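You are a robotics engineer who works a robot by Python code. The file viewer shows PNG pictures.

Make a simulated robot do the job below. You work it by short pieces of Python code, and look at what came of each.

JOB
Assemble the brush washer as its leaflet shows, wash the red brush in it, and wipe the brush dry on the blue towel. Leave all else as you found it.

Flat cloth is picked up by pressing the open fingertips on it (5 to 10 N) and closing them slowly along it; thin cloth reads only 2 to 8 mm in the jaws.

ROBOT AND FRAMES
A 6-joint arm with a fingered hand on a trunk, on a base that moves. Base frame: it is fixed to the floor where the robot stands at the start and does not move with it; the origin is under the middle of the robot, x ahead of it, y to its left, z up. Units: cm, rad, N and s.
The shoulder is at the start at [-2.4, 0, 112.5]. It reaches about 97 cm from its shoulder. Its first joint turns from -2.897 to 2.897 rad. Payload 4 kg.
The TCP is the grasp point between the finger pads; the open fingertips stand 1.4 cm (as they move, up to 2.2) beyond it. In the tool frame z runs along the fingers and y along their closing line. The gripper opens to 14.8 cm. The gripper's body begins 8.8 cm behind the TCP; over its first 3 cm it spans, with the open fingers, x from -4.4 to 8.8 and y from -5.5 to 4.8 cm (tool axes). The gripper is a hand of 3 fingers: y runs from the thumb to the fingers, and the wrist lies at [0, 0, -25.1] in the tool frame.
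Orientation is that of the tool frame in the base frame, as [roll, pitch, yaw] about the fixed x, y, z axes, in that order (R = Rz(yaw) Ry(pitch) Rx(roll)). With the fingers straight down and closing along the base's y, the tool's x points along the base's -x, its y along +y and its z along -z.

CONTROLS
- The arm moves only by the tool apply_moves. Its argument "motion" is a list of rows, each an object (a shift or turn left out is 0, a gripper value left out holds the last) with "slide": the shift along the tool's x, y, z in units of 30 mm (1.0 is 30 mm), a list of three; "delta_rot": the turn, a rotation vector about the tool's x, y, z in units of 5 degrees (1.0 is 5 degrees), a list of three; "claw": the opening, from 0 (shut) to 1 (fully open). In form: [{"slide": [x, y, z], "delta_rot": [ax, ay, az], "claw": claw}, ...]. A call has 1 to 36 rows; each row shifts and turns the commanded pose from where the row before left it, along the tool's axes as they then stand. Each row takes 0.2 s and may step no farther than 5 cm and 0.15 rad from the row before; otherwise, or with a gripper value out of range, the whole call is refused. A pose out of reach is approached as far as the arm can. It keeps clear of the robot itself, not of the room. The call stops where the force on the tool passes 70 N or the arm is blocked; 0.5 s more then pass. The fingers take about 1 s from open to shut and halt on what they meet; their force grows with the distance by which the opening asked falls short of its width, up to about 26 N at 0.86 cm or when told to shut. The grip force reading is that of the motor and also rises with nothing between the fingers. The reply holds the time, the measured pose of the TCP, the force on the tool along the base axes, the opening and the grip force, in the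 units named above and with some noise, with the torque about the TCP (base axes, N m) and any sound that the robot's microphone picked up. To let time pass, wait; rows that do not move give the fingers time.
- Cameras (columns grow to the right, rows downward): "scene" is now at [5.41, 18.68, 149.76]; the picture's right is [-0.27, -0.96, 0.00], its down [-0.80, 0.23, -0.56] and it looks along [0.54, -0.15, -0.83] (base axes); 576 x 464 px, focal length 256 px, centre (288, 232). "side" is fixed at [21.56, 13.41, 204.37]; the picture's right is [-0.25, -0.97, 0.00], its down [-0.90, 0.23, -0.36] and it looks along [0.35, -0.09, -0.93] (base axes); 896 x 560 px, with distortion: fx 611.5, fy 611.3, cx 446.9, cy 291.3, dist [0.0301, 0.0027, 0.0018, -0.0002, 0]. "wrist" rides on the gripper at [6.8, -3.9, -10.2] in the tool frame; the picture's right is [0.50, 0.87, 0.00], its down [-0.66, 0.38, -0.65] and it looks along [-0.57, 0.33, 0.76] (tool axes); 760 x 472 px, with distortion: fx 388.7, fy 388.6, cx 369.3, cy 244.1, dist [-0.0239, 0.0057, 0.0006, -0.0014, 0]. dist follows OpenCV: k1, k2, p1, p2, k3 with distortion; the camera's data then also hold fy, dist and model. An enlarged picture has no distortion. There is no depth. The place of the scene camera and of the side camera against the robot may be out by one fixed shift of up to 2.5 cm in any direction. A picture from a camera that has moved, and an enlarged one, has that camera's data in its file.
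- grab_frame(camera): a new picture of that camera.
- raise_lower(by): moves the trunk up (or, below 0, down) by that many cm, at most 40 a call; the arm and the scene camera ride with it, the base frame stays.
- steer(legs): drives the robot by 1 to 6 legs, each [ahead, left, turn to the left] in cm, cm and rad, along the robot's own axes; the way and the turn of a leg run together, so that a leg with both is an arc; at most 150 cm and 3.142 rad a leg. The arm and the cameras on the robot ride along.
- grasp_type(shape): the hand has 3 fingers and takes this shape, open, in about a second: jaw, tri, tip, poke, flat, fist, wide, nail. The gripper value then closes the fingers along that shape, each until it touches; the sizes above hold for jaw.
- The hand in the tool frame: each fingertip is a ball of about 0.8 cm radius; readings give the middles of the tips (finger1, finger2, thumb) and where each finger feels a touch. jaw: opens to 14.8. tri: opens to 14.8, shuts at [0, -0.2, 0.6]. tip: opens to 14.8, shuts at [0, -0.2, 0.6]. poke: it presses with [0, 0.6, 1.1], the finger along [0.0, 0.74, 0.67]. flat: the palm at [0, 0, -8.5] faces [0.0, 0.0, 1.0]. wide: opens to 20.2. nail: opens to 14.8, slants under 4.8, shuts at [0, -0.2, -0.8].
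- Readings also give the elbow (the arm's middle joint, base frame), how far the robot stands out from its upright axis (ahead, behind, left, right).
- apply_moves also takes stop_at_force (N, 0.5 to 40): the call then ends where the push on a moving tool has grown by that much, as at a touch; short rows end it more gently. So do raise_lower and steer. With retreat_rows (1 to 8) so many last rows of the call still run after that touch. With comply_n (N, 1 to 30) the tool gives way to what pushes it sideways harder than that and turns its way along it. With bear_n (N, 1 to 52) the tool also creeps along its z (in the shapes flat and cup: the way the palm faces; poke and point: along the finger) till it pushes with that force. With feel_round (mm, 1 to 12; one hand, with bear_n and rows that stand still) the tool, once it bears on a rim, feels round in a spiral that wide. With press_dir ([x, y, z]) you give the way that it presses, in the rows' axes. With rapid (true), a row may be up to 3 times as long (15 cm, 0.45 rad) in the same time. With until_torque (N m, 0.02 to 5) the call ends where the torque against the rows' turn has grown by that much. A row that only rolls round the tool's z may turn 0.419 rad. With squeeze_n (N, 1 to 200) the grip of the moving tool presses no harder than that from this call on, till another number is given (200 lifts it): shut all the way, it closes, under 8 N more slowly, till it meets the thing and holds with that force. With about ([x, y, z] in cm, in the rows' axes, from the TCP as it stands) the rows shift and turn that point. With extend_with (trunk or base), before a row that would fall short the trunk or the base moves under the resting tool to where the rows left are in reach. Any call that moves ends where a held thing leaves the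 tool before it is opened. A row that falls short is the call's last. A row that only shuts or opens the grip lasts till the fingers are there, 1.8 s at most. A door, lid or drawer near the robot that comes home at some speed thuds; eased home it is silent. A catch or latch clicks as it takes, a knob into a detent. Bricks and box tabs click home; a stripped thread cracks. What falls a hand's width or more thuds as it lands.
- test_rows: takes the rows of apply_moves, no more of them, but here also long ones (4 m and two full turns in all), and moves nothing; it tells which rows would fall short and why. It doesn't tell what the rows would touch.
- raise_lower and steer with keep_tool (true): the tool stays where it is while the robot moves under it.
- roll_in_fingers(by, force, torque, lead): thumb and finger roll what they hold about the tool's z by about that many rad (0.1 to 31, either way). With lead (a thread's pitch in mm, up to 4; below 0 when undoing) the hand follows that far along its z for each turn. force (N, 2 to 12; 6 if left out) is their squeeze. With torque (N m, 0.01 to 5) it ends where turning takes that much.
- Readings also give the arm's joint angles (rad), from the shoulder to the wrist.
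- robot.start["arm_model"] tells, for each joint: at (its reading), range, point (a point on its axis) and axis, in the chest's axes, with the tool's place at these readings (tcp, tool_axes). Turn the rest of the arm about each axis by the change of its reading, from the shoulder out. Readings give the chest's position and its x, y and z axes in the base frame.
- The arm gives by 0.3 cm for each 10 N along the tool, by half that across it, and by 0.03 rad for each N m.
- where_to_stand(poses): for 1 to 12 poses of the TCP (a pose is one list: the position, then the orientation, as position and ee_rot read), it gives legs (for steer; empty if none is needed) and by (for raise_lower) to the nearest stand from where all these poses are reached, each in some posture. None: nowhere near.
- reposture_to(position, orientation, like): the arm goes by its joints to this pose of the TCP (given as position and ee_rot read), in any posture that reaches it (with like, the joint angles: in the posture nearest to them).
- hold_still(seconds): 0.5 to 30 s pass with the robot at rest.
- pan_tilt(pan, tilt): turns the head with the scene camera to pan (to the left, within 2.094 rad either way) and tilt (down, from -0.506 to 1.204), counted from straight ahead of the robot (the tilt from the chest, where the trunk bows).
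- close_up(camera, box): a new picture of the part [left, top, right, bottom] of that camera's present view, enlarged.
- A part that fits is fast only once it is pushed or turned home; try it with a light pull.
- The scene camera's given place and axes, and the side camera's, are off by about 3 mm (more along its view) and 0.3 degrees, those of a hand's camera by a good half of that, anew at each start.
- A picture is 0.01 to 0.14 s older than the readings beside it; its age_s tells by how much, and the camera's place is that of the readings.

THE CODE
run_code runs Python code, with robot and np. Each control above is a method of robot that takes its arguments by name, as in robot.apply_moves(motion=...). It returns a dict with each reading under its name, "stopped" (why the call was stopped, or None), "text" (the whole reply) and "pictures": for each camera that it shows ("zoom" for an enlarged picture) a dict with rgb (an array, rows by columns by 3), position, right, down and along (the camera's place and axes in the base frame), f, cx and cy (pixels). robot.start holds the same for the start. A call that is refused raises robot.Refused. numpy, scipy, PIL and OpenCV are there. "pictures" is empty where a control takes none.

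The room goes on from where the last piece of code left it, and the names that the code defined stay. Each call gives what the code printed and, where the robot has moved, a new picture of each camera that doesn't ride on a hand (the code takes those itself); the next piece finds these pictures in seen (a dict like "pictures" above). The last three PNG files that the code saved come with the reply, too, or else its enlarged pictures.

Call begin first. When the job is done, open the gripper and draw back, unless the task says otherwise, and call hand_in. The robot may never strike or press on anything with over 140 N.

Request:
begin()

```text
The code runs in /workdir/runs/start0.
time_s: 0.0
position: [26.35, -22.32, 108.42]
ee_rot: [-3.141, -0.001, -3.141]
contact_force: [-1.1, 0.0, 0.0]
torque: [-0.02, -0.03, 0.01]
finger_gap: 14.81
grip_force: 0.0
shape: jaw
fingertips: [[7.09, 4.12, 0.61], [-7.11, 4.14, 0.56], [0.03, -8.25, 0.61]]
joint angles: [0.712, -0.052, 0.0, 2.114, 0.105, 0.981, -2.337]
elbow: [3.7, -1.02, 149.61]
trunk travel left (down, up): [-27.5, 4.2]
robot x, y, heading: [-0.06, 0.02, -0.002]
stands out: [34.7, 27.8, 35.0, 31.4]
chest position: [-5.34, 0.07, 113.0]
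chest axes: [[0.9912, 0.0, -0.1322], [0.0, 1.0, 0.0], [0.1322, 0.0, 0.9912]]
head pan, tilt: [-0.276, 0.977]
at 0 s; pictures: scene, side
```

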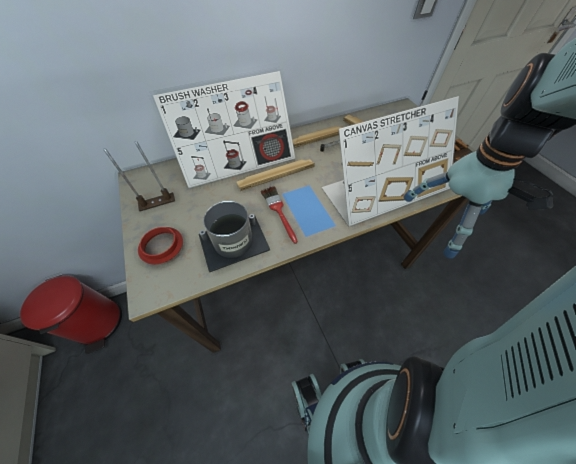

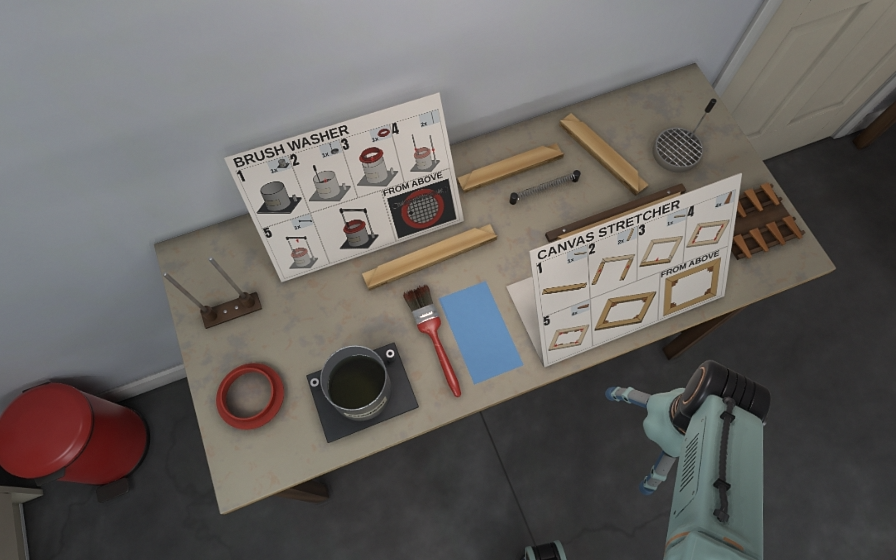

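```python
from PIL import Image
import json
def save(p,name):
    Image.fromarray(np.asarray(p['rgb']).astype(np.uint8)).save(name)
print(robot.start.keys())
print(robot.start['arm_model'])
for k,p in robot.start['pictures'].items():
    print(k,{a:b for a,b in p.items() if a!='rgb'})
r=robot.close_up(camera='side',box=[215,85,475,290]); save(r['pictures']['zoom'],'a.png')
print({a:b for a,b in r['pictures']['zoom'].items() if a!='rgb'}, r['pictures']['zoom']['rgb'].shape)
r=robot.close_up(camera='scene',box=[145,65,305,195]); save(r['pictures']['zoom'],'b.png')
```

```text
dict_keys(['stopped', 'text', 'time_s', 'position', 'ee_rot', 'contact_force', 'torque', 'finger_gap', 'grip_force', 'shape', 'fingertips', 'joint angles', 'elbow', 'trunk travel left (down, up)', 'robot x, y, heading', 'stands out', 'chest position', 'chest axes', 'head pan, tilt', 'pictures', 'arm_model'])
{'at': [0.71175, -0.05236, 0.0, 2.11429, 0.10437, 0.9814, -2.33647], 'range': [[-2.86234, 2.86234], [-1.46608, 2.05949], [0.0, 0.0], [0.03491, 2.56563], [-2.86234, 2.86234], [-2.00713, 2.00713], [-3.00197, 3.00197]], 'point': [[3.0, 0.0, -16.75], [3.0, 0.0, 0.0], [2.56, 0.38, 11.22], [4.39, -1.2, 37.59], [13.13, -8.74, 35.73], [28.83, -22.28, 24.64], [29.75, -22.28, 17.7]], 'axis': [[0.0, 0.0, -1.0], [0.6532, 0.7572, 0.0], [0.0, 0.0, 0.0], [0.6532, 0.7572, 0.0], [0.6677, -0.576, -0.4716], [0.6868, 0.721, 0.0918], [0.1325, 0.0, -0.9912]], 'slides': [False, False, False, False, False, False, False], 'tcp': [32.15, -22.28, -0.2], 'tool_axes': [[-0.9912, -0.0001, -0.1325], [-0.0001, 1.0, 0.0], [0.1325, 0.0, -0.9912]]}
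scene {'position': array([  5.41,  18.68, 149.76]), 'right': array([-0.273, -0.962,  0.   ]), 'down': array([-0.7975,  0.2263, -0.5593]), 'along': array([ 0.5381, -0.1527, -0.8289]), 'f': 255.7, 'cx': 288.0, 'cy': 232.0, 'age_s': 0.022}
wrist {'position': array([ 19.61, -26.26, 118.73]), 'right': array([-5.004e-01,  8.658e-01, -6.000e-04]), 'down': array([0.6551, 0.3791, 0.6535]), 'along': array([ 0.566 ,  0.3266, -0.7569]), 'f': 388.7, 'cx': 369.3, 'cy': 244.1, 'fy': 388.6, 'dist': array([-0.0239,  0.0057,  0.0006, -0.0014,  0.    ]), 'model': 'radial', 'age_s': 0.024}
side {'position': array([ 21.56,  13.41, 204.37]), 'right': array([-0.2501, -0.9682,  0.    ]), 'down': array([-0.9035,  0.2334, -0.3596]), 'along': array([ 0.3482, -0.0899, -0.9331]), 'f': 611.5, 'cx': 446.9, 'cy': 291.3, 'fy': 611.3, 'dist': array([ 0.0301,  0.0027,  0.0018, -0.0002,  0.    ]), 'model': 'radial', 'age_s': 0.02}
{'position': array([ 21.56,  13.41, 204.37]), 'right': array([-0.2501, -0.9682,  0.    ]), 'down': array([-0.9035,  0.2334, -0.3596]), 'along': array([ 0.3482, -0.0899, -0.9331]), 'f': 1682.4, 'cx': 726.9, 'cy': 566.7, 'age_s': 0.02} (563, 896, 3)
at 0 s; pictures: a.png, b.png
```

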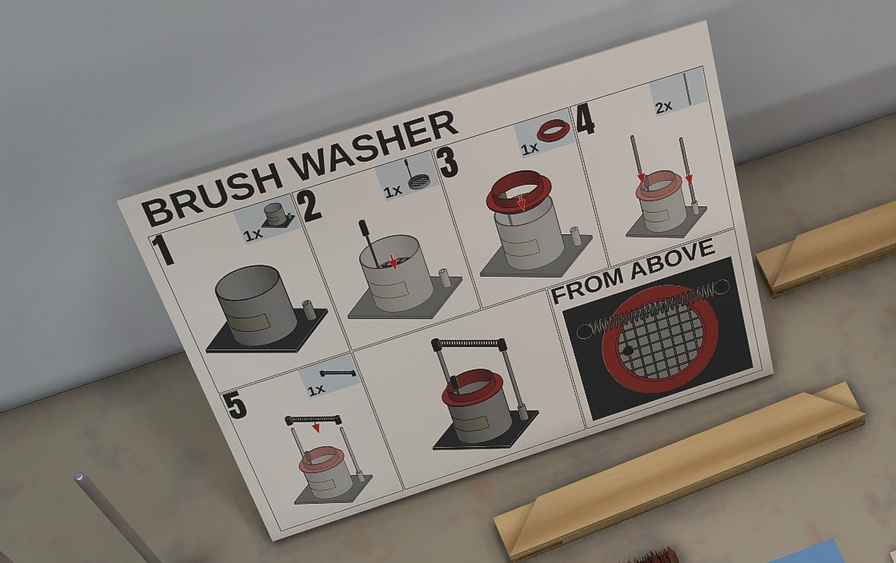

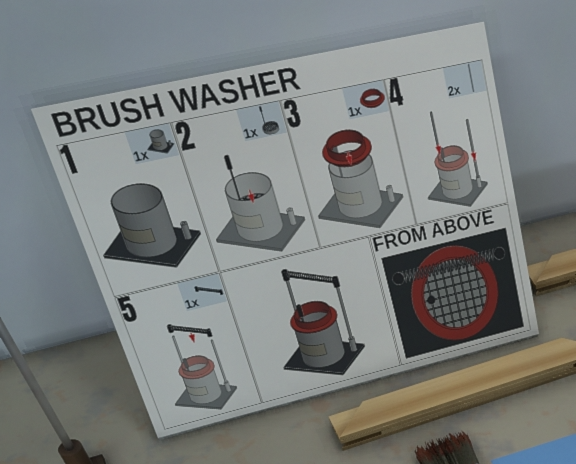

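```python
def zoom(cam,box,name):
    r=robot.close_up(camera=cam,box=box); p=r['pictures']['zoom']; save(p,name); return p
z1=zoom('side',[365,170,465,245],'a.png')
z2=zoom('side',[265,190,395,280],'b.png')
z3=zoom('side',[300,110,445,205],'c.png')
```

```text
at 0 s; pictures: a.png, b.png, c.png
```

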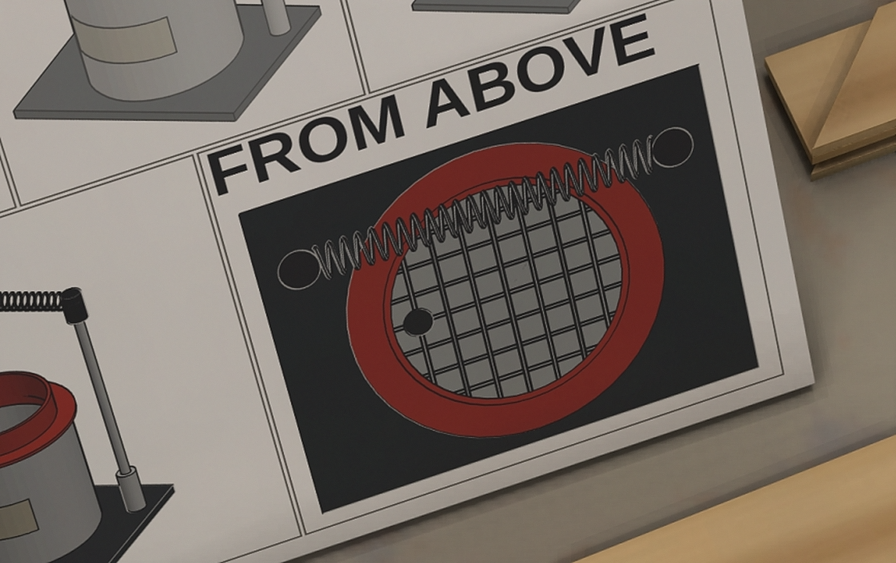

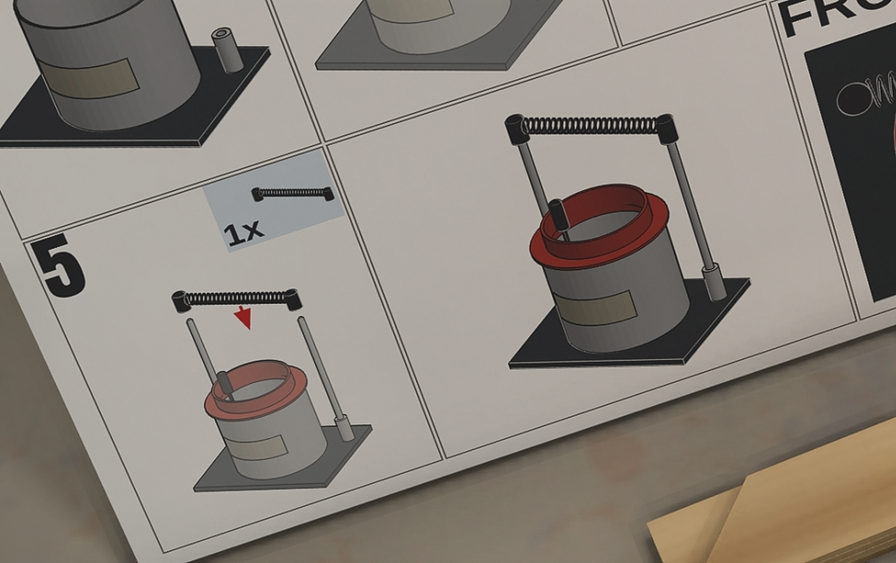

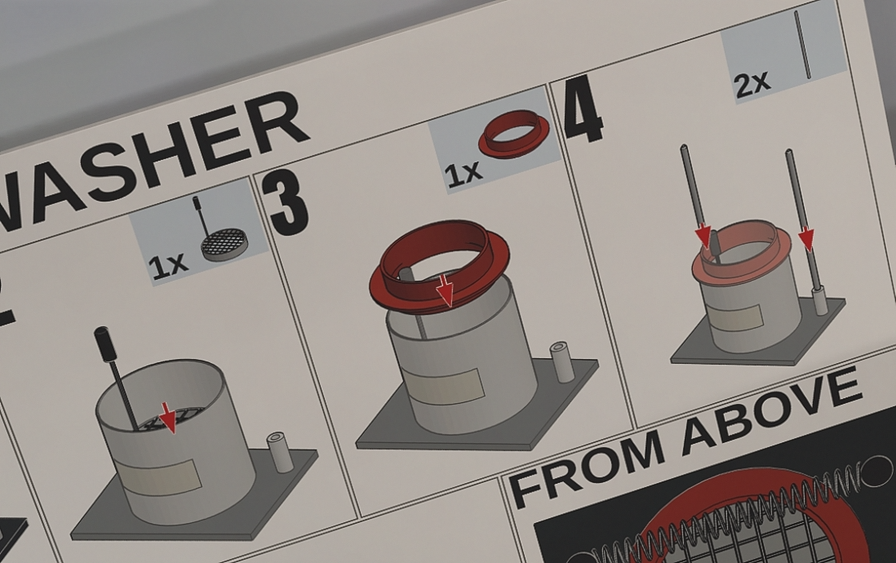

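```python
z4=zoom('side',[285,325,435,450],'a.png')
z5=zoom('side',[150,245,310,445],'b.png')
z6=zoom('side',[490,85,730,235],'c.png')
```

```text
at 0 s; pictures: a.png, b.png, c.png
```

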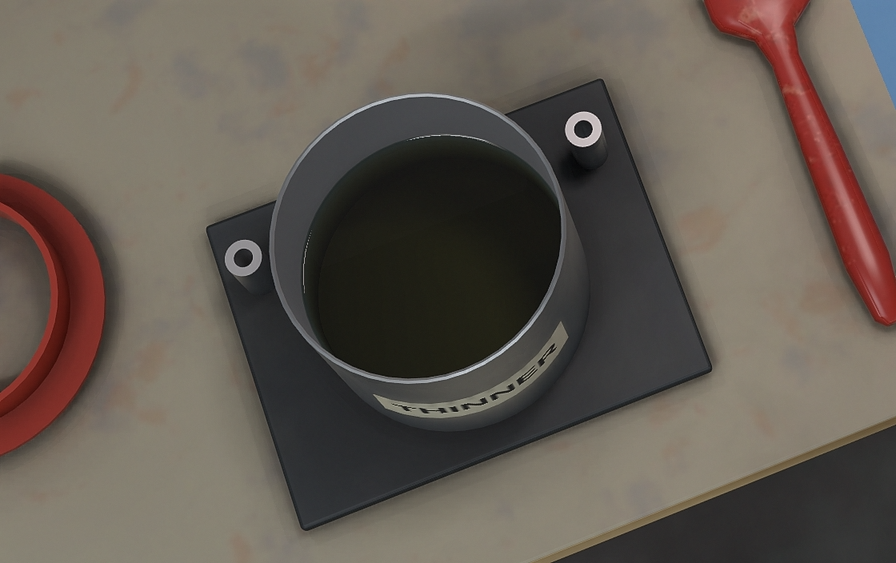

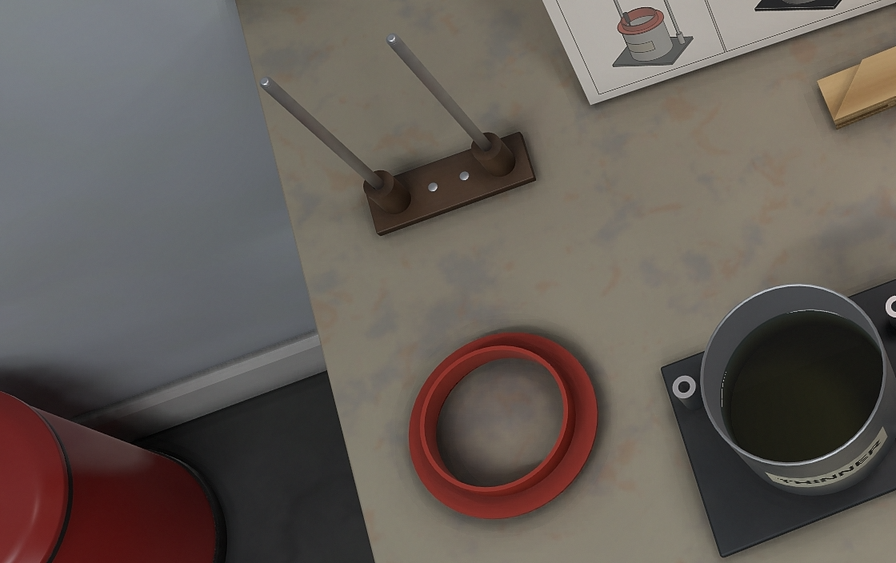

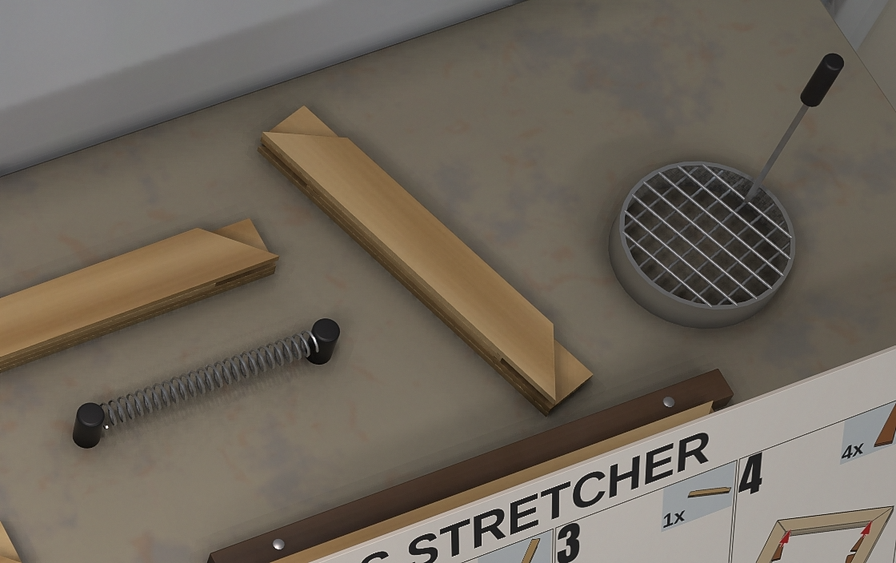

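```python
z7=zoom('side',[385,270,545,410],'a.png')
z8=zoom('side',[500,160,830,380],'b.png')
z9=zoom('scene',[95,130,345,290],'c.png')
```

```text
at 0 s; pictures: a.png, b.png, c.png
```

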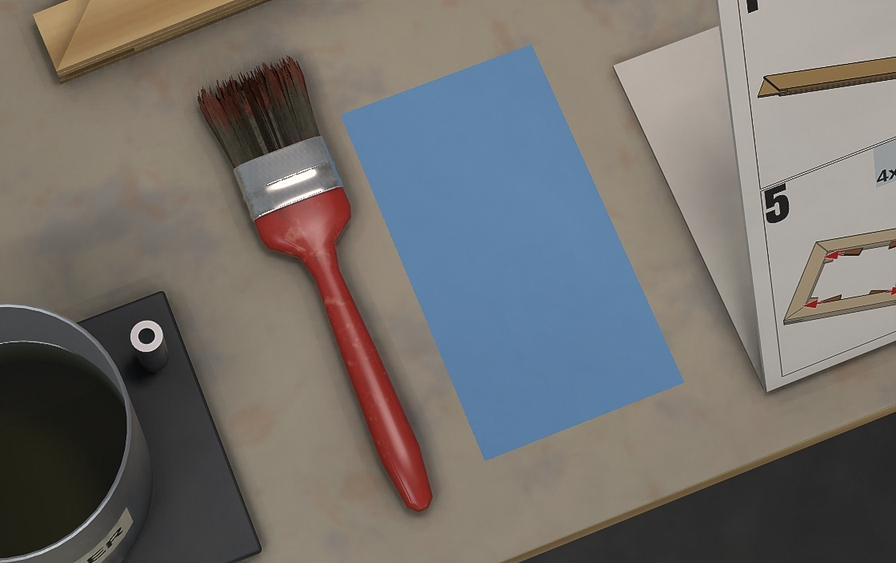

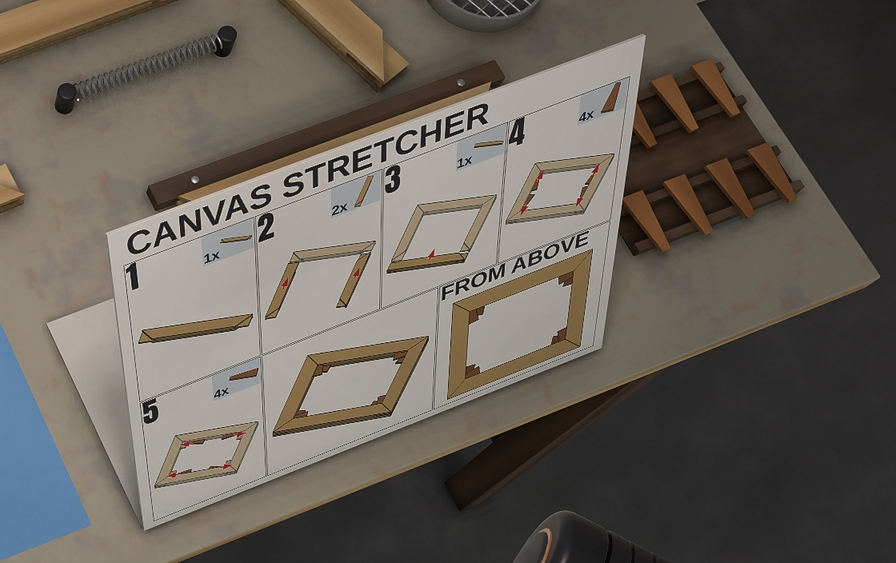

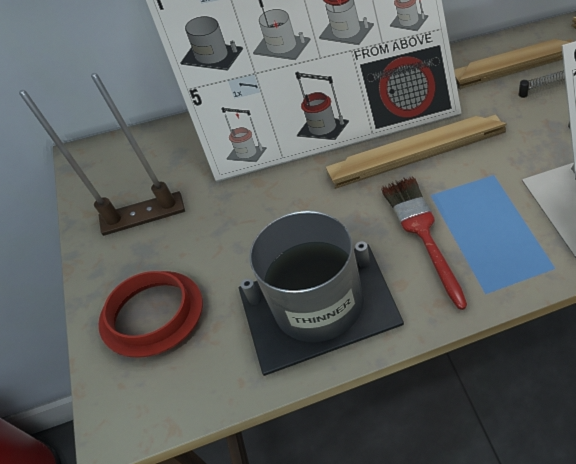

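```python
import cv2
from scipy.spatial.transform import Rotation as Rot
np.set_printoptions(precision=2,suppress=True,linewidth=160)
def ray(p,u,v):
    fx=p['f']; fy=p.get('fy',fx)
    if 'dist' in p and p['dist'] is not None:
        K=np.array([[fx,0,p['cx']],[0,fy,p['cy']],[0,0,1.]])
        x,y=cv2.undistortPoints(np.array([[[u,v]]],float),K,np.array(p['dist'],float))[0,0]
    else:
        x=(u-p['cx'])/fx; y=(v-p['cy'])/fy
    d=x*np.array(p['right'])+y*np.array(p['down'])+np.array(p['along'])
    return np.array(p['position'],float), d/np.linalg.norm(d)
def onz(p,u,v,z):
    o,d=ray(p,u,v); return o+d*(z-o[2])/d[2]
def tri(*obs):
    A=np.zeros((3,3)); b=np.zeros(3); rs=[]
    for p,u,v in obs:
        o,d=ray(p,u,v); M=np.eye(3)-np.outer(d,d); A+=M; b+=M@o; rs.append((o,M))
    X=np.linalg.solve(A,b)
    return X,[round(float(np.linalg.norm(M@(X-o))),2) for o,M in rs]
def proj(p,X):
    X=np.atleast_2d(np.array(X,float))-np.array(p['position'])
    c=np.stack([X@np.array(p['right']),X@np.array(p['down']),X@np.array(p['along'])],1)
    x=c[:,0]/c[:,2]; y=c[:,1]/c[:,2]
    if 'dist' in p and p['dist'] is not None:
        k1,k2,p1,p2,k3=p['dist']; r2=x*x+y*y; f=1+k1*r2+k2*r2*r2+k3*r2**3
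        x,y=x*f+2*p1*x*y+p2*(r2+2*x*x), y*f+p1*(r2+2*y*y)+2*p2*x*y
    return np.stack([x*p['f']+p['cx'],y*p.get('fy',p['f'])+p['cy']],1)
print('towel',tri((z7,342,115),(z9,433,193)),tri((z7,532,45),(z9,495,176)),tri((z7,684,382),(z9,553,269)),tri((z7,486,460),(z9,487,291)))
print('sockL',tri((z4,243,258),(z9,248,285)),'sockR',tri((z4,583,129),(z9,362,246)))
print('plate',tri((z4,303,528),(z9,264,373)),tri((z4,711,370),(z9,402,322)))
print('rods',tri((z5,265,82),(z9,23,93)),tri((z5,391,39),(z9,96,76)))
print('brush end',tri((z7,418,510),(z9,462,308)))
S=robot.start['pictures']['side']
for n,(u,v) in dict(tl=(154,243),bl=(221,514),br=(835,268),tr=(695,63)).items(): print(n,onz(S,u,v,75))
```

```text
towel (array([65.97,  3.56, 82.09]), [0.18, 0.18]) (array([67.73, -7.33, 81.  ]), [0.06, 0.06]) (array([47.89, -9.57, 81.23]), [0.14, 0.14]) (array([46.14,  1.23, 82.63]), [0.1, 0.1])
sockL (array([53.92, 31.89, 85.37]), [0.08, 0.08]) sockR (array([55.68, 16.22, 86.03]), [0.08, 0.08])
plate (array([42.49, 31.95, 81.87]), [0.12, 0.12]) (array([44.61, 13.36, 82.46]), [0.05, 0.05])
rods (array([ 74.35,  50.93, 104.6 ]), [0.01, 0.01]) (array([ 75.34,  42.87, 104.6 ]), [0.1, 0.1])
brush end (array([44.64,  5.19, 82.3 ]), [0.05, 0.05])
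tl [98.55 63.77 75.  ]
bl [35.45 55.83 75.  ]
br [ 53.36 -85.97  75.  ]
tr [115.85 -78.22  75.  ]
at 0 s; pictures: none, as the robot has not moved
```

```python
C0=robot.start['pictures']['scene']
print('cs leaf TL',tri((S,529,250),(C0,339,127)),'TR',tri((S,742,174),(C0,459,96)),'BL',tri((S,545,366),(C0,349,226)))
print('bw leaf TL',tri((S,225,158),(C0,153,95)),'TR',tri((S,440,93),(C0,280,71)),'BL',tri((S,281,281),(C0,189,188)),'BR',tri((S,464,220),(C0,296,159)))
for n,(u,v) in dict(tl=(154,243),bl=(221,514),br=(835,268),tr=(695,63)).items(): print(n,onz(S,u,v,81.5))
print('sieve',onz(z6,708,236,84.5),'spring',onz(z6,90,415,84),onz(z6,326,330,84), 'ring',onz(z5,497,420,85))
last=[robot.start]
def upd(r):
    last[0]=r; return r
def pose(r=None):
    r=r or last[0]
    return np.array(r['position'],float), Rot.from_euler('xyz',r['ee_rot']).as_matrix()
def Rdown(yaw_deg=0):
    return Rot.from_euler('z',yaw_deg,degrees=True).as_matrix()@np.diag([-1.,1,-1])
def eul(R): return Rot.from_matrix(R).as_euler('xyz').tolist()
def mkrows(p0,R0,p1,R1,step=3.0,rstep=0.1,claw=None,nmin=1):
    p1=np.array(p1,float)
    rv=Rot.from_matrix(R0.T@R1).as_rotvec()
    n=int(max(nmin,np.ceil(np.linalg.norm(p1-p0)/step),np.ceil(np.linalg.norm(rv)/rstep)))
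    rows=[];R=R0.copy()
    dR=Rot.from_rotvec(rv/n).as_matrix()
    for i in range(n):
        row={'slide':(R.T@(p1-p0)/n/3.0).tolist(),'delta_rot':(np.degrees(rv/n)/5).tolist()}
        if claw is not None: row['claw']=claw
        rows.append(row); R=R@dR
    return rows
def brief(r):
    print('t',r['time_s'],'p',np.array(r['position']),'rot',np.round(r['ee_rot'],3).tolist(),'F',r['contact_force'],'T',r['torque'],'gap',r['finger_gap'],'gf',r['grip_force'],'STOP:' ,r['stopped'])
    for l in r['text'].split('\n'):
        if any(w in l.lower() for w in ['sound','short','touch','heard','slip','left the']): print('   |',l)
def move(p1=None,R1=None,step=3.0,rstep=0.1,claw=None,quiet=False,**kw):
    p0,R0=pose()
    if p1 is None:p1=p0
    if R1 is None:R1=R0
    rows=mkrows(p0,R0,p1,R1,step,rstep,claw)
    for i in range(0,len(rows),36):
        r=upd(robot.apply_moves(motion=rows[i:i+36],**kw))
        if r['stopped']: break
    if not quiet or r['stopped']: brief(r)
    return r
def test(p1,R1=None):
    p0,R0=pose()
    rows=mkrows(p0,R0,p1,R0 if R1 is None else R1,8,0.3)
    r=robot.test_rows(motion=rows); print(r['text']); return r
def wrist(name='w.png'):
    p=robot.grab_frame(camera='wrist')['pictures']['wrist']; save(p,name); return p
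w0=wrist()
test([30,0,122],Rdown(0))
print(robot.where_to_stand(poses=[[54,24,95]+eul(Rdown(0)),[54,24,125]+eul(Rdown(0)),[74,51,101]+eul(Rdown(0)),[74,51,115]+eul(Rdown(0))])['text'])
```

```text
cs leaf TL (array([ 61.17, -11.42, 108.56]), [0.02, 0.02]) TR (array([ 66.22, -53.  , 108.27]), [0.14, 0.14]) BL (array([ 46.47, -13.75,  81.59]), [0.06, 0.06])
bw leaf TL (array([ 93.22,  37.1 , 107.87]), [0.1, 0.1]) TR (array([ 97.72,  -4.77, 107.78]), [0.11, 0.11]) BL (array([79.13, 35.81, 80.6 ]), [0.06, 0.06]) BR (array([83.43, -6.69, 80.84]), [0.12, 0.12])
tl [94.68 61.24 81.5 ]
bl [34.75 53.7  81.5 ]
br [ 51.76 -80.97  81.5 ]
tr [111.11 -73.62  81.5 ]
sieve [ 87.25 -58.73  84.5 ] spring [ 84.99 -18.49  84.  ] [ 87.04 -34.04  84.  ] ring [54.98 45.01 85.  ]
every row is in reach
fingertips at the last pose, as now bent (base frame): [[23.0, 4.1, 121.5], [37.2, 4.1, 121.5], [30.1, -8.2, 121.5]]
legs: [[22.5, 22.5, 0.0]]
by: 0.0
at 0 s; pictures: scene, side, w.png
```

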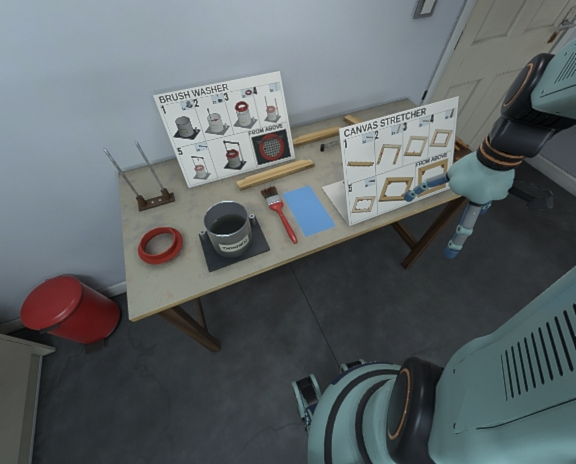

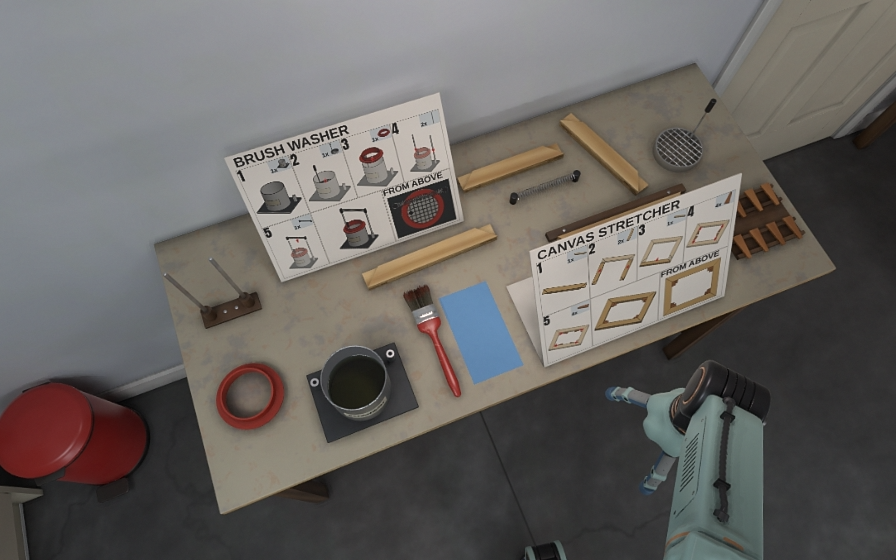

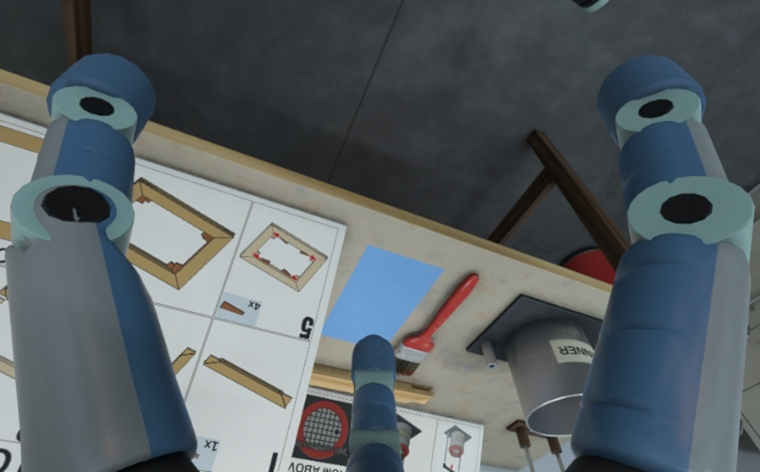

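```python
print('wheel',tri((S,545,545),(C0,352,363)), onz(C0,305,378,10),onz(C0,305,425,5),onz(C0,352,363,10))
print('footR',tri((S,670,358),(C0,405,268)),onz(S,670,358,0),onz(C0,405,268,0),'footL',onz(S,326,500,0),onz(C0,217,351,0))
print(robot.where_to_stand(poses=[[88,-62,96]+eul(Rdown(0)),[88,-62,122]+eul(Rdown(0))])['text'])
r=move([30,-15,124],Rdown(0)); print(r['text'])
r=upd(robot.pan_tilt(pan=-0.8,tilt=1.2))
```

```text
wheel (array([11.66, -9.66, 35.85]), [0.0, 0.0]) [13.27  8.04 10.  ] [-4.08 13.37  5.  ] [ 13.08 -16.1   10.  ]
footR (array([ 55.24, -74.35,  -0.68]), [0.06, 0.06]) [ 55.09 -74.1    0.  ] [ 55.06 -73.89   0.  ] footL [39.18 48.18  0.  ] [38.79 48.89  0.  ]
legs: [[67.5, -105.0, 0.0]]
by: 0.0
t 1.7 p [ 30.14 -15.08 124.03] rot [-3.14, -0.001, -3.141] F [0.0, 0.1, -0.5] T [0.05, 0.0, -0.02] gap 14.81 gf 0.0 STOP: None
time_s: 1.7
position: [30.14, -15.08, 124.03]
ee_rot: [-3.14, -0.001, -3.141]
contact_force: [0.0, 0.1, -0.5]
torque: [0.05, 0.0, -0.02]
finger_gap: 14.81
grip_force: 0.0
shape: jaw
fingertips: [[7.09, 4.12, 0.61], [-7.11, 4.14, 0.56], [0.03, -8.25, 0.61]]
joint angles: [0.499, -0.19, 0.0, 1.782, 0.063, 1.433, -2.075]
elbow: [-0.53, 1.81, 150.19]
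joints allow a turn about the tool's z of: [5.061, -0.873]
trunk travel left (down, up): [-27.5, 4.2]
robot x, y, heading: [-0.06, 0.02, -0.002]
stands out: [38.4, 27.8, 34.9, 26.0]
chest position: [-5.33, 0.07, 113.0]
chest axes: [[0.9912, 0.0, -0.1323], [0.0, 1.0, 0.0001], [0.1323, -0.0001, 0.9912]]
head pan, tilt: [-0.276, 0.977]
at 3 s; pictures: scene, side
```

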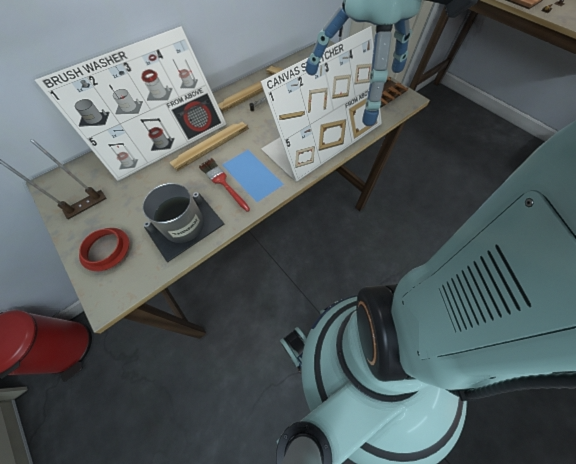

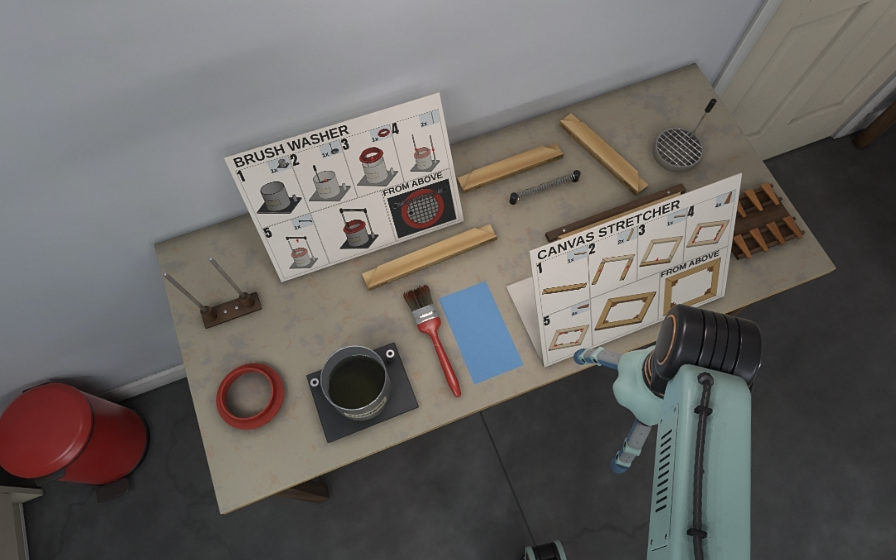

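```python
r=upd(robot.pan_tilt(pan=0.1,tilt=0.98))
move([40,15,122],Rdown(0))
move([43,17,108],Rdown(0))
wA=wrist('a.png')
move([46,33,108],Rdown(-60))
wB=wrist('b.png')
print(last[0]['joint angles'])
```

```text
t 7.1 p [ 40.05  15.02 122.06] rot [-3.141, -0.001, -3.141] F [-0.1, -0.2, -0.4] T [0.01, 0.02, 0.01] gap 14.81 gf 0.0 STOP: None
t 8.6 p [ 42.91  17.12 108.05] rot [-3.141, -0.003, -3.141] F [-1.1, 0.5, 0.5] T [0.04, -0.02, -0.03] gap 14.81 gf 0.0 STOP: None
t 11.3 p [ 46.07  33.05 108.16] rot [3.136, 0.001, 2.089] F [-0.8, -0.4, 0.3] T [-0.02, 0.01, -0.02] gap 14.81 gf 0.0 STOP: None
[-0.63, 0.51, 0.0, 1.286, -0.086, 1.237, 0.134]
at 11 s; pictures: scene, side, a.png, b.png
```

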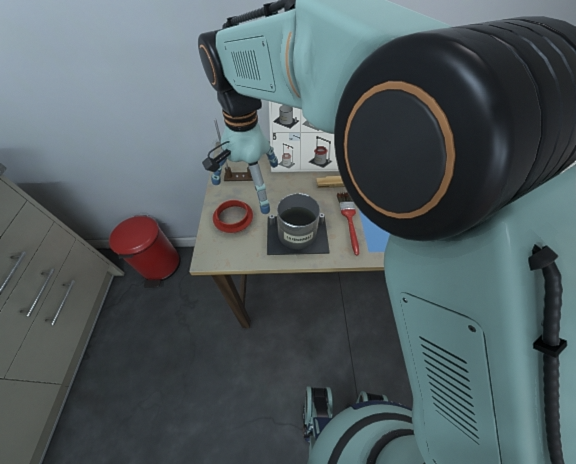

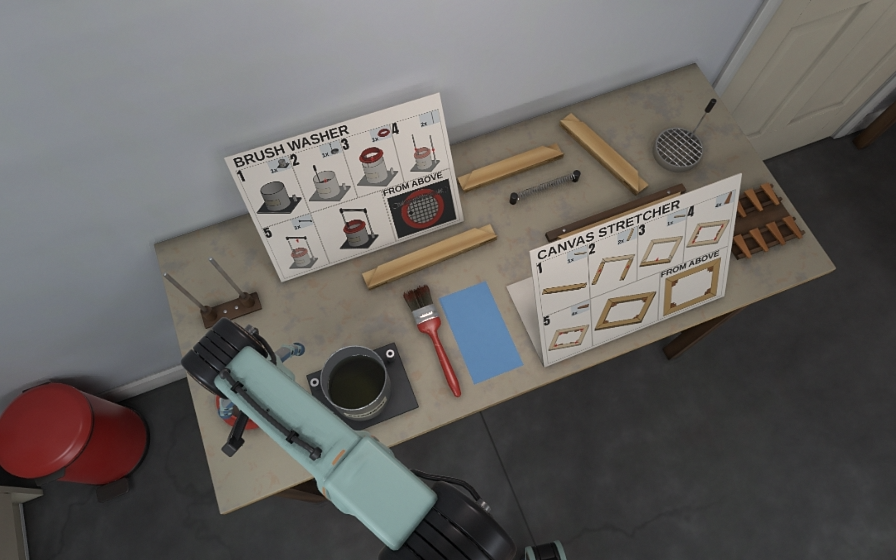

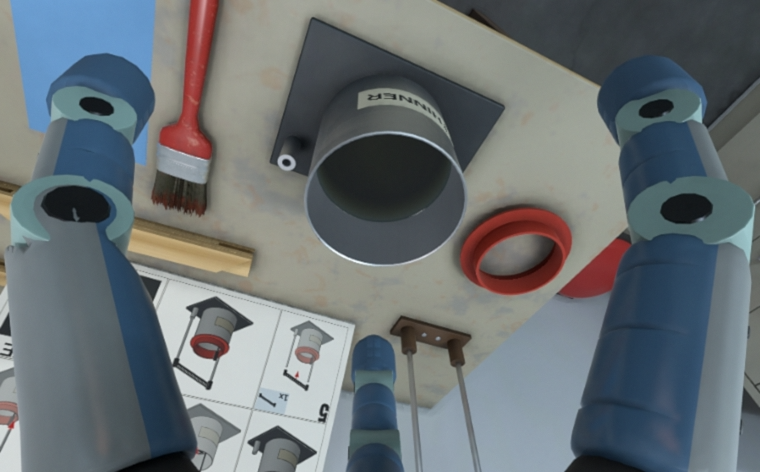

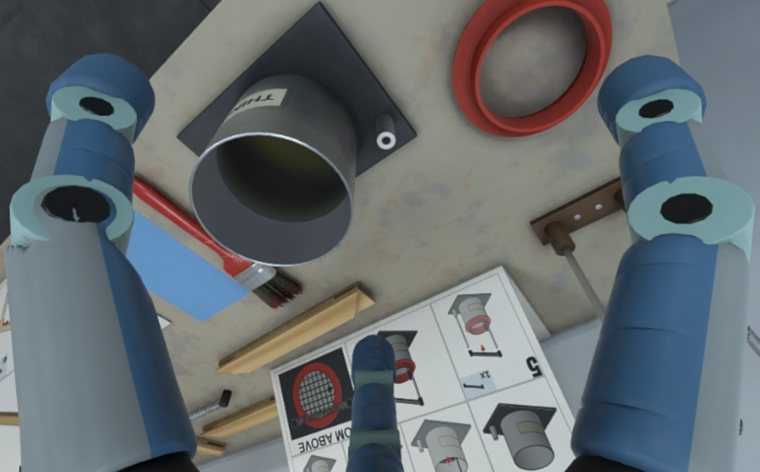

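```python
CAM=np.array([6.8,-3.9,-10.2])
def Rlook(az,tilt):
    # camera azimuth az (deg), hand tilted so the camera looks 'tilt' deg steeper
    R=Rdown(az-30)
    ax=R@np.array([0.5,0.866,0])
    return Rot.from_rotvec(ax*np.radians(tilt)).as_matrix()@R
R=Rlook(0,28); print(R@np.array([-0.57,0.33,0.76]))
cam=np.array([50,24,120.]); p=cam-R@CAM; print(p)
test(p,R)
move(p,R)
wC=wrist('a.png')
from scipy.optimize import least_squares
from scipy.ndimage import map_coordinates, gaussian_filter
def circ(c,r,n=90,a0=0,a1=360):
    t=np.radians(np.linspace(a0,a1,n,endpoint=False)); return np.stack([c[0]+r*np.cos(t),c[1]+r*np.sin(t),np.full(n,c[2])],1)
def overlay(p,ptsets,name,box=None,s=2):
    im=np.asarray(p['rgb']).astype(np.uint8)
    if box is None: box=[0,0,im.shape[1],im.shape[0]]
    box=[int(b) for b in box]
    im=cv2.resize(np.ascontiguousarray(im[box[1]:box[3],box[0]:box[2]]),None,fx=s,fy=s,interpolation=cv2.INTER_CUBIC)
    cols=[(0,255,0),(255,255,0),(0,255,255),(255,0,255),(255,128,0)]
    for i,P in enumerate(ptsets):
        for u,v in proj(p,P):
            cv2.circle(im,(int(round((u-box[0]+.5)*s-.5)),int(round((v-box[1]+.5)*s-.5))),1,cols[i%5],-1)
    Image.fromarray(im).save(name)
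```

```text
[ 0.22  0.   -0.98]
[ 52.13  23.98 107.31]
would fall short: row 3 (row 3: joint 5 at its end (1 is at the shoulder); short by 0.5 cm and 0.035 rad; no clear posture reaches the last pose from here; it does with the base 10.0 cm ahead and 0.0 to the left; it does with the tool turned by [0.052, -0.244, -0.035] rad about the base axes; with extend_with the robot looks for a place from which the rows are in reach)
fingertips at the last pose, as now bent (base frame): [[48.3, 31.1, 108.7], [59.2, 24.0, 103.0], [48.3, 16.9, 108.7]]
t 13.5 p [ 51.74  24.25 107.24] rot [-2.895, -0.399, 2.546] F [-0.4, -0.7, 0.4] T [-0.03, 0.0, -0.04] gap 14.81 gf 0.2 STOP: None
   | out of reach, approached as far as the arm can: row 8 (row 8: joint 5 at its end (1 is at the shoulder); short by 0.5 cm and 0.035 rad)
at 13 s; pictures: scene, side, a.png
```

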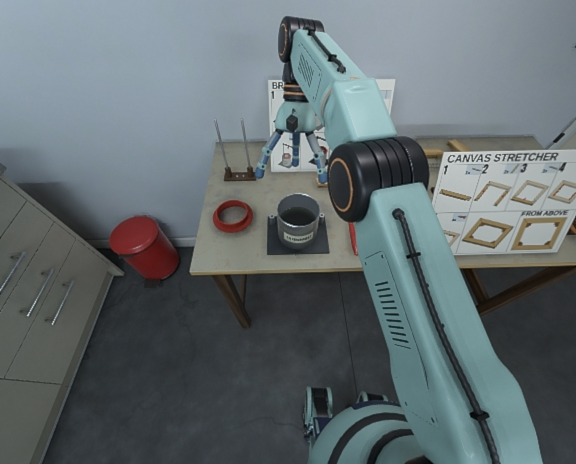

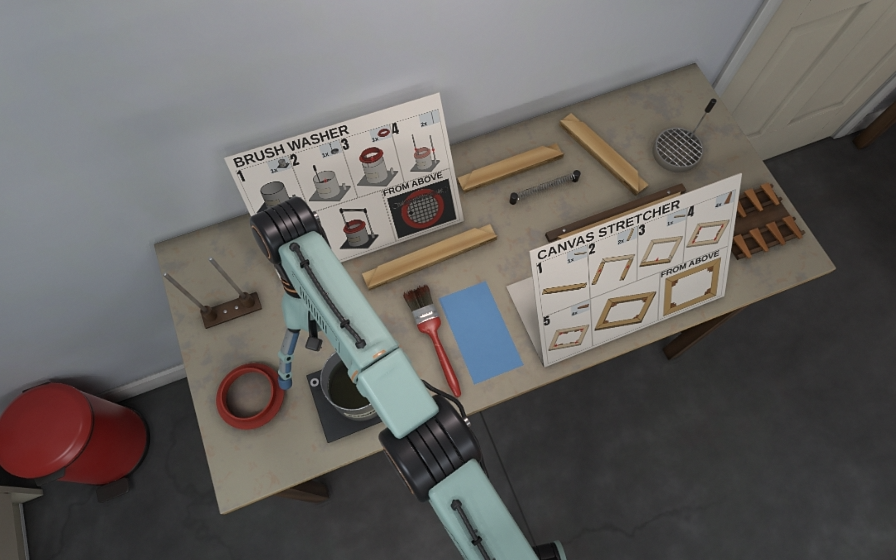

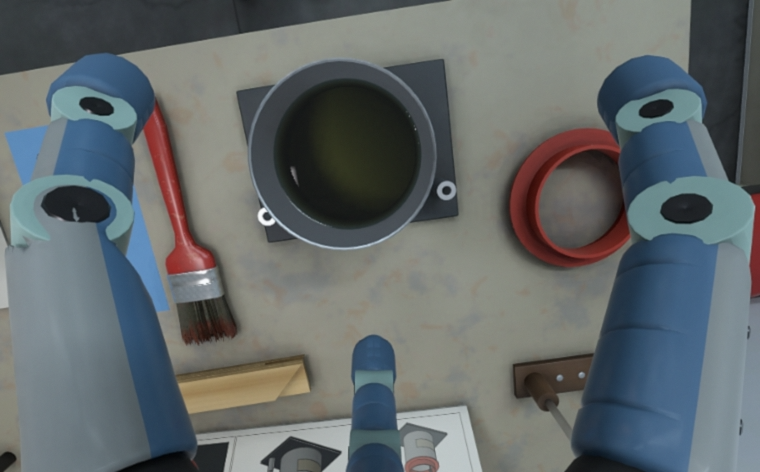

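```python
print('sockL',tri((wB,386,140.5),(wC,446.5,190)))
print('sockR',tri((wA,286.5,161.5),(wC,267,216)))
print('plate FL',tri((wA,505,106),(wB,320,1),(wC,443,59)))
print('plate FR',tri((wA,312,17),(wB,177,136),(wC,237,91)))
print('plate BL',tri((wB,416,135),(wC,458,215)))
print('plate BR',tri((wA,270,162),(wC,268,241)))
print('towel',tri((wA,146,165),(wC,170,310)))
print('leaf',tri((wA,355,324),(wB,502,265),(wC,467,406)))
def fitcirc(obs,c0,r0,fixz=None):
    def res(x):
        z=x[2] if fixz is None else fixz
        out=[]
        for p,pts in obs:
            for u,v in pts:
                X=onz(p,u,v,z); out.append(np.hypot(X[0]-x[0],X[1]-x[1])-x[3])
        return np.array(out)
    s=least_squares(res,[*c0,r0]); return s.x,np.round(s.fun,2)
x,f=fitcirc([(wA,[(386,131),(305,200),(386,266),(467,200)]),(wB,[(265,133),(190,187),(280,266),(354,210)]),(wC,[(343,59),(248,155),(343,249),(437,155)])],[52,24,93],6)
print(x,f)
overlay(wC,[circ(x[:3],x[3])],'a.png',[200,30,500,270],3)
overlay(wA,[circ(x[:3],x[3])],'b.png',[240,30,540,290],3)
```

```text
sockL (array([53.05, 30.71, 87.19]), [0.0, 0.0])
sockR (array([55.04, 15.32, 86.5 ]), [0.07, 0.07])
plate FL (array([41.85, 31.02, 82.56]), [0.17, 0.11, 0.06])
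plate FR (array([44.18, 12.39, 82.67]), [0.17, 0.13, 0.08])
plate BL (array([55.92, 32.68, 82.97]), [0.05, 0.05])
plate BR (array([58.22, 14.15, 82.64]), [0.06, 0.06])
towel (array([65.79,  2.79, 81.63]), [0.09, 0.09])
leaf (array([77.42, 34.55, 82.67]), [0.16, 0.09, 0.11])
[50.08 22.55 94.88  5.93] [ 0.18 -0.1  -0.11  0.09 -0.13 -0.03  0.16  0.04 -0.1  -0.02 -0.04  0.07]
at 13 s; pictures: a.png, b.png
```

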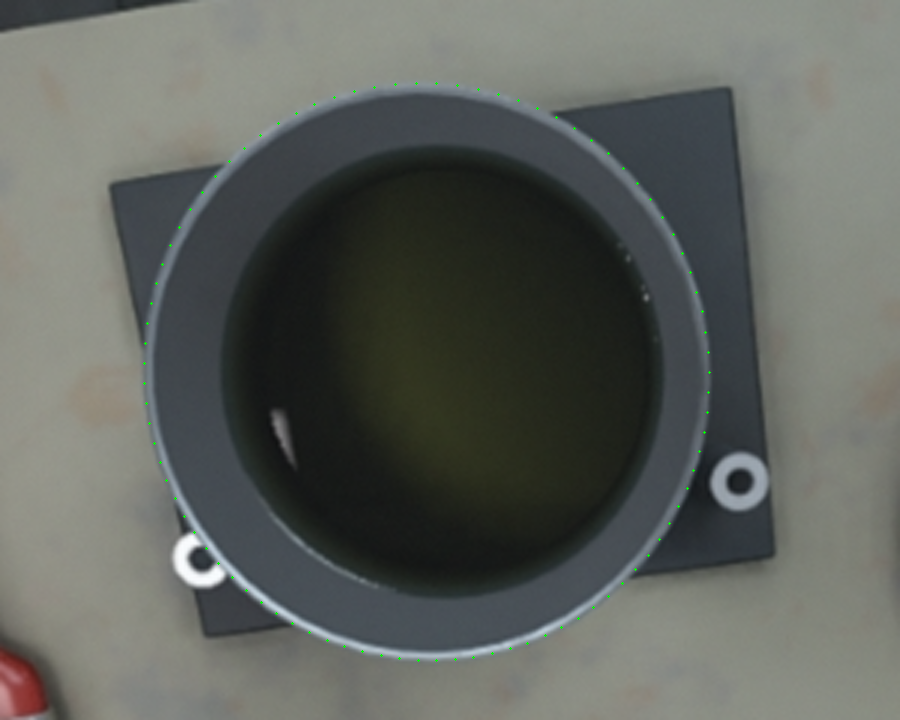

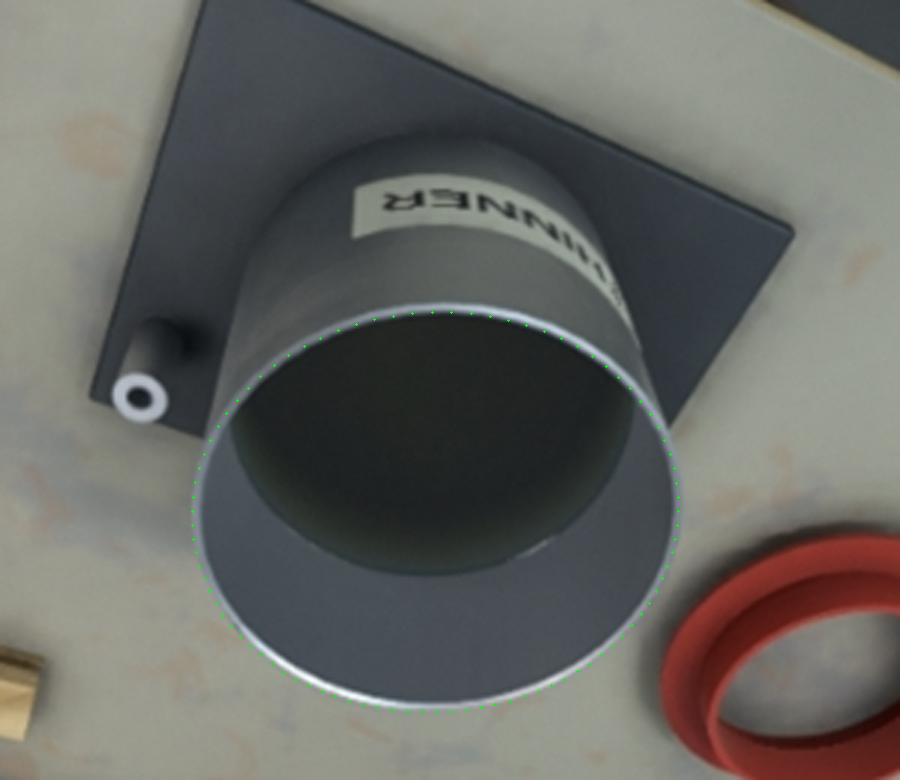

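```python
POT=np.array([50.08,22.55,94.88])
move([42,15,124],Rdown(0))
b=onz(z6,748,200,85); print('stalk base',b)
for z in (94,96,98,100): print(z,onz(z6,832,62,z))
for ps in ([[89,-63,96]],[[89,-63,96],[89,-63,105]],[[89,-63,96],[85,-63,112]],[[85,-27,83]],[[85,-27,83],[82,-27,115]]):
    for yaw in (0,):
        print(ps,robot.where_to_stand(poses=[p+eul(Rdown(yaw)) for p in ps])['text'].replace('\n',' '))
print(last[0]['text'])
```

```text
t 15.5 p [ 42.22  15.04 123.97] rot [-3.139, 0.004, -3.135] F [0.5, 0.2, -0.1] T [0.04, 0.0, 0.03] gap 14.81 gf 0.0 STOP: None
stalk base [ 88.8  -61.82  85.  ]
94 [ 91.42 -64.61  94.  ]
96 [ 90.15 -63.19  96.  ]
98 [ 88.89 -61.78  98.  ]
100 [ 87.62 -60.37 100.  ]
[[89, -63, 96]] legs: [[45.0, -45.0, 0.0]] by: -20.0
[[89, -63, 96], [89, -63, 105]] legs: [[45.0, -45.0, 0.0]] by: -20.0
[[89, -63, 96], [85, -63, 112]] legs: [[45.0, -45.0, 0.0]] by: -20.0
[[85, -27, 83]] legs: [[30.0, -22.5, 0.0]] by: 0.0
[[85, -27, 83], [82, -27, 115]] legs: [[30.0, -22.5, 0.0]] by: 0.0
time_s: 15.5
position: [42.22, 15.04, 123.97]
ee_rot: [-3.139, 0.004, -3.135]
contact_force: [0.5, 0.2, -0.1]
torque: [0.04, 0.0, 0.03]
finger_gap: 14.81
grip_force: 0.0
shape: jaw
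fingertips: [[7.09, 4.12, 0.61], [-7.11, 4.14, 0.56], [0.03, -8.25, 0.61]]
joint angles: [-0.367, 0.106, 0.0, 1.422, -0.051, 1.487, -1.208]
elbow: [9.47, 3.04, 148.47]
joints allow a turn about the tool's z of: [4.189, -1.745]
trunk travel left (down, up): [-27.5, 4.2]
robot x, y, heading: [-0.07, 0.02, -0.002]
stands out: [50.4, 27.8, 33.4, 26.0]
chest position: [-5.35, 0.07, 113.0]
chest axes: [[0.9912, 0.0, -0.1322], [0.0, 1.0, 0.0], [0.1322, 0.0, 0.9912]]
head pan, tilt: [0.099, 0.979]
at 15 s; pictures: scene, side
```

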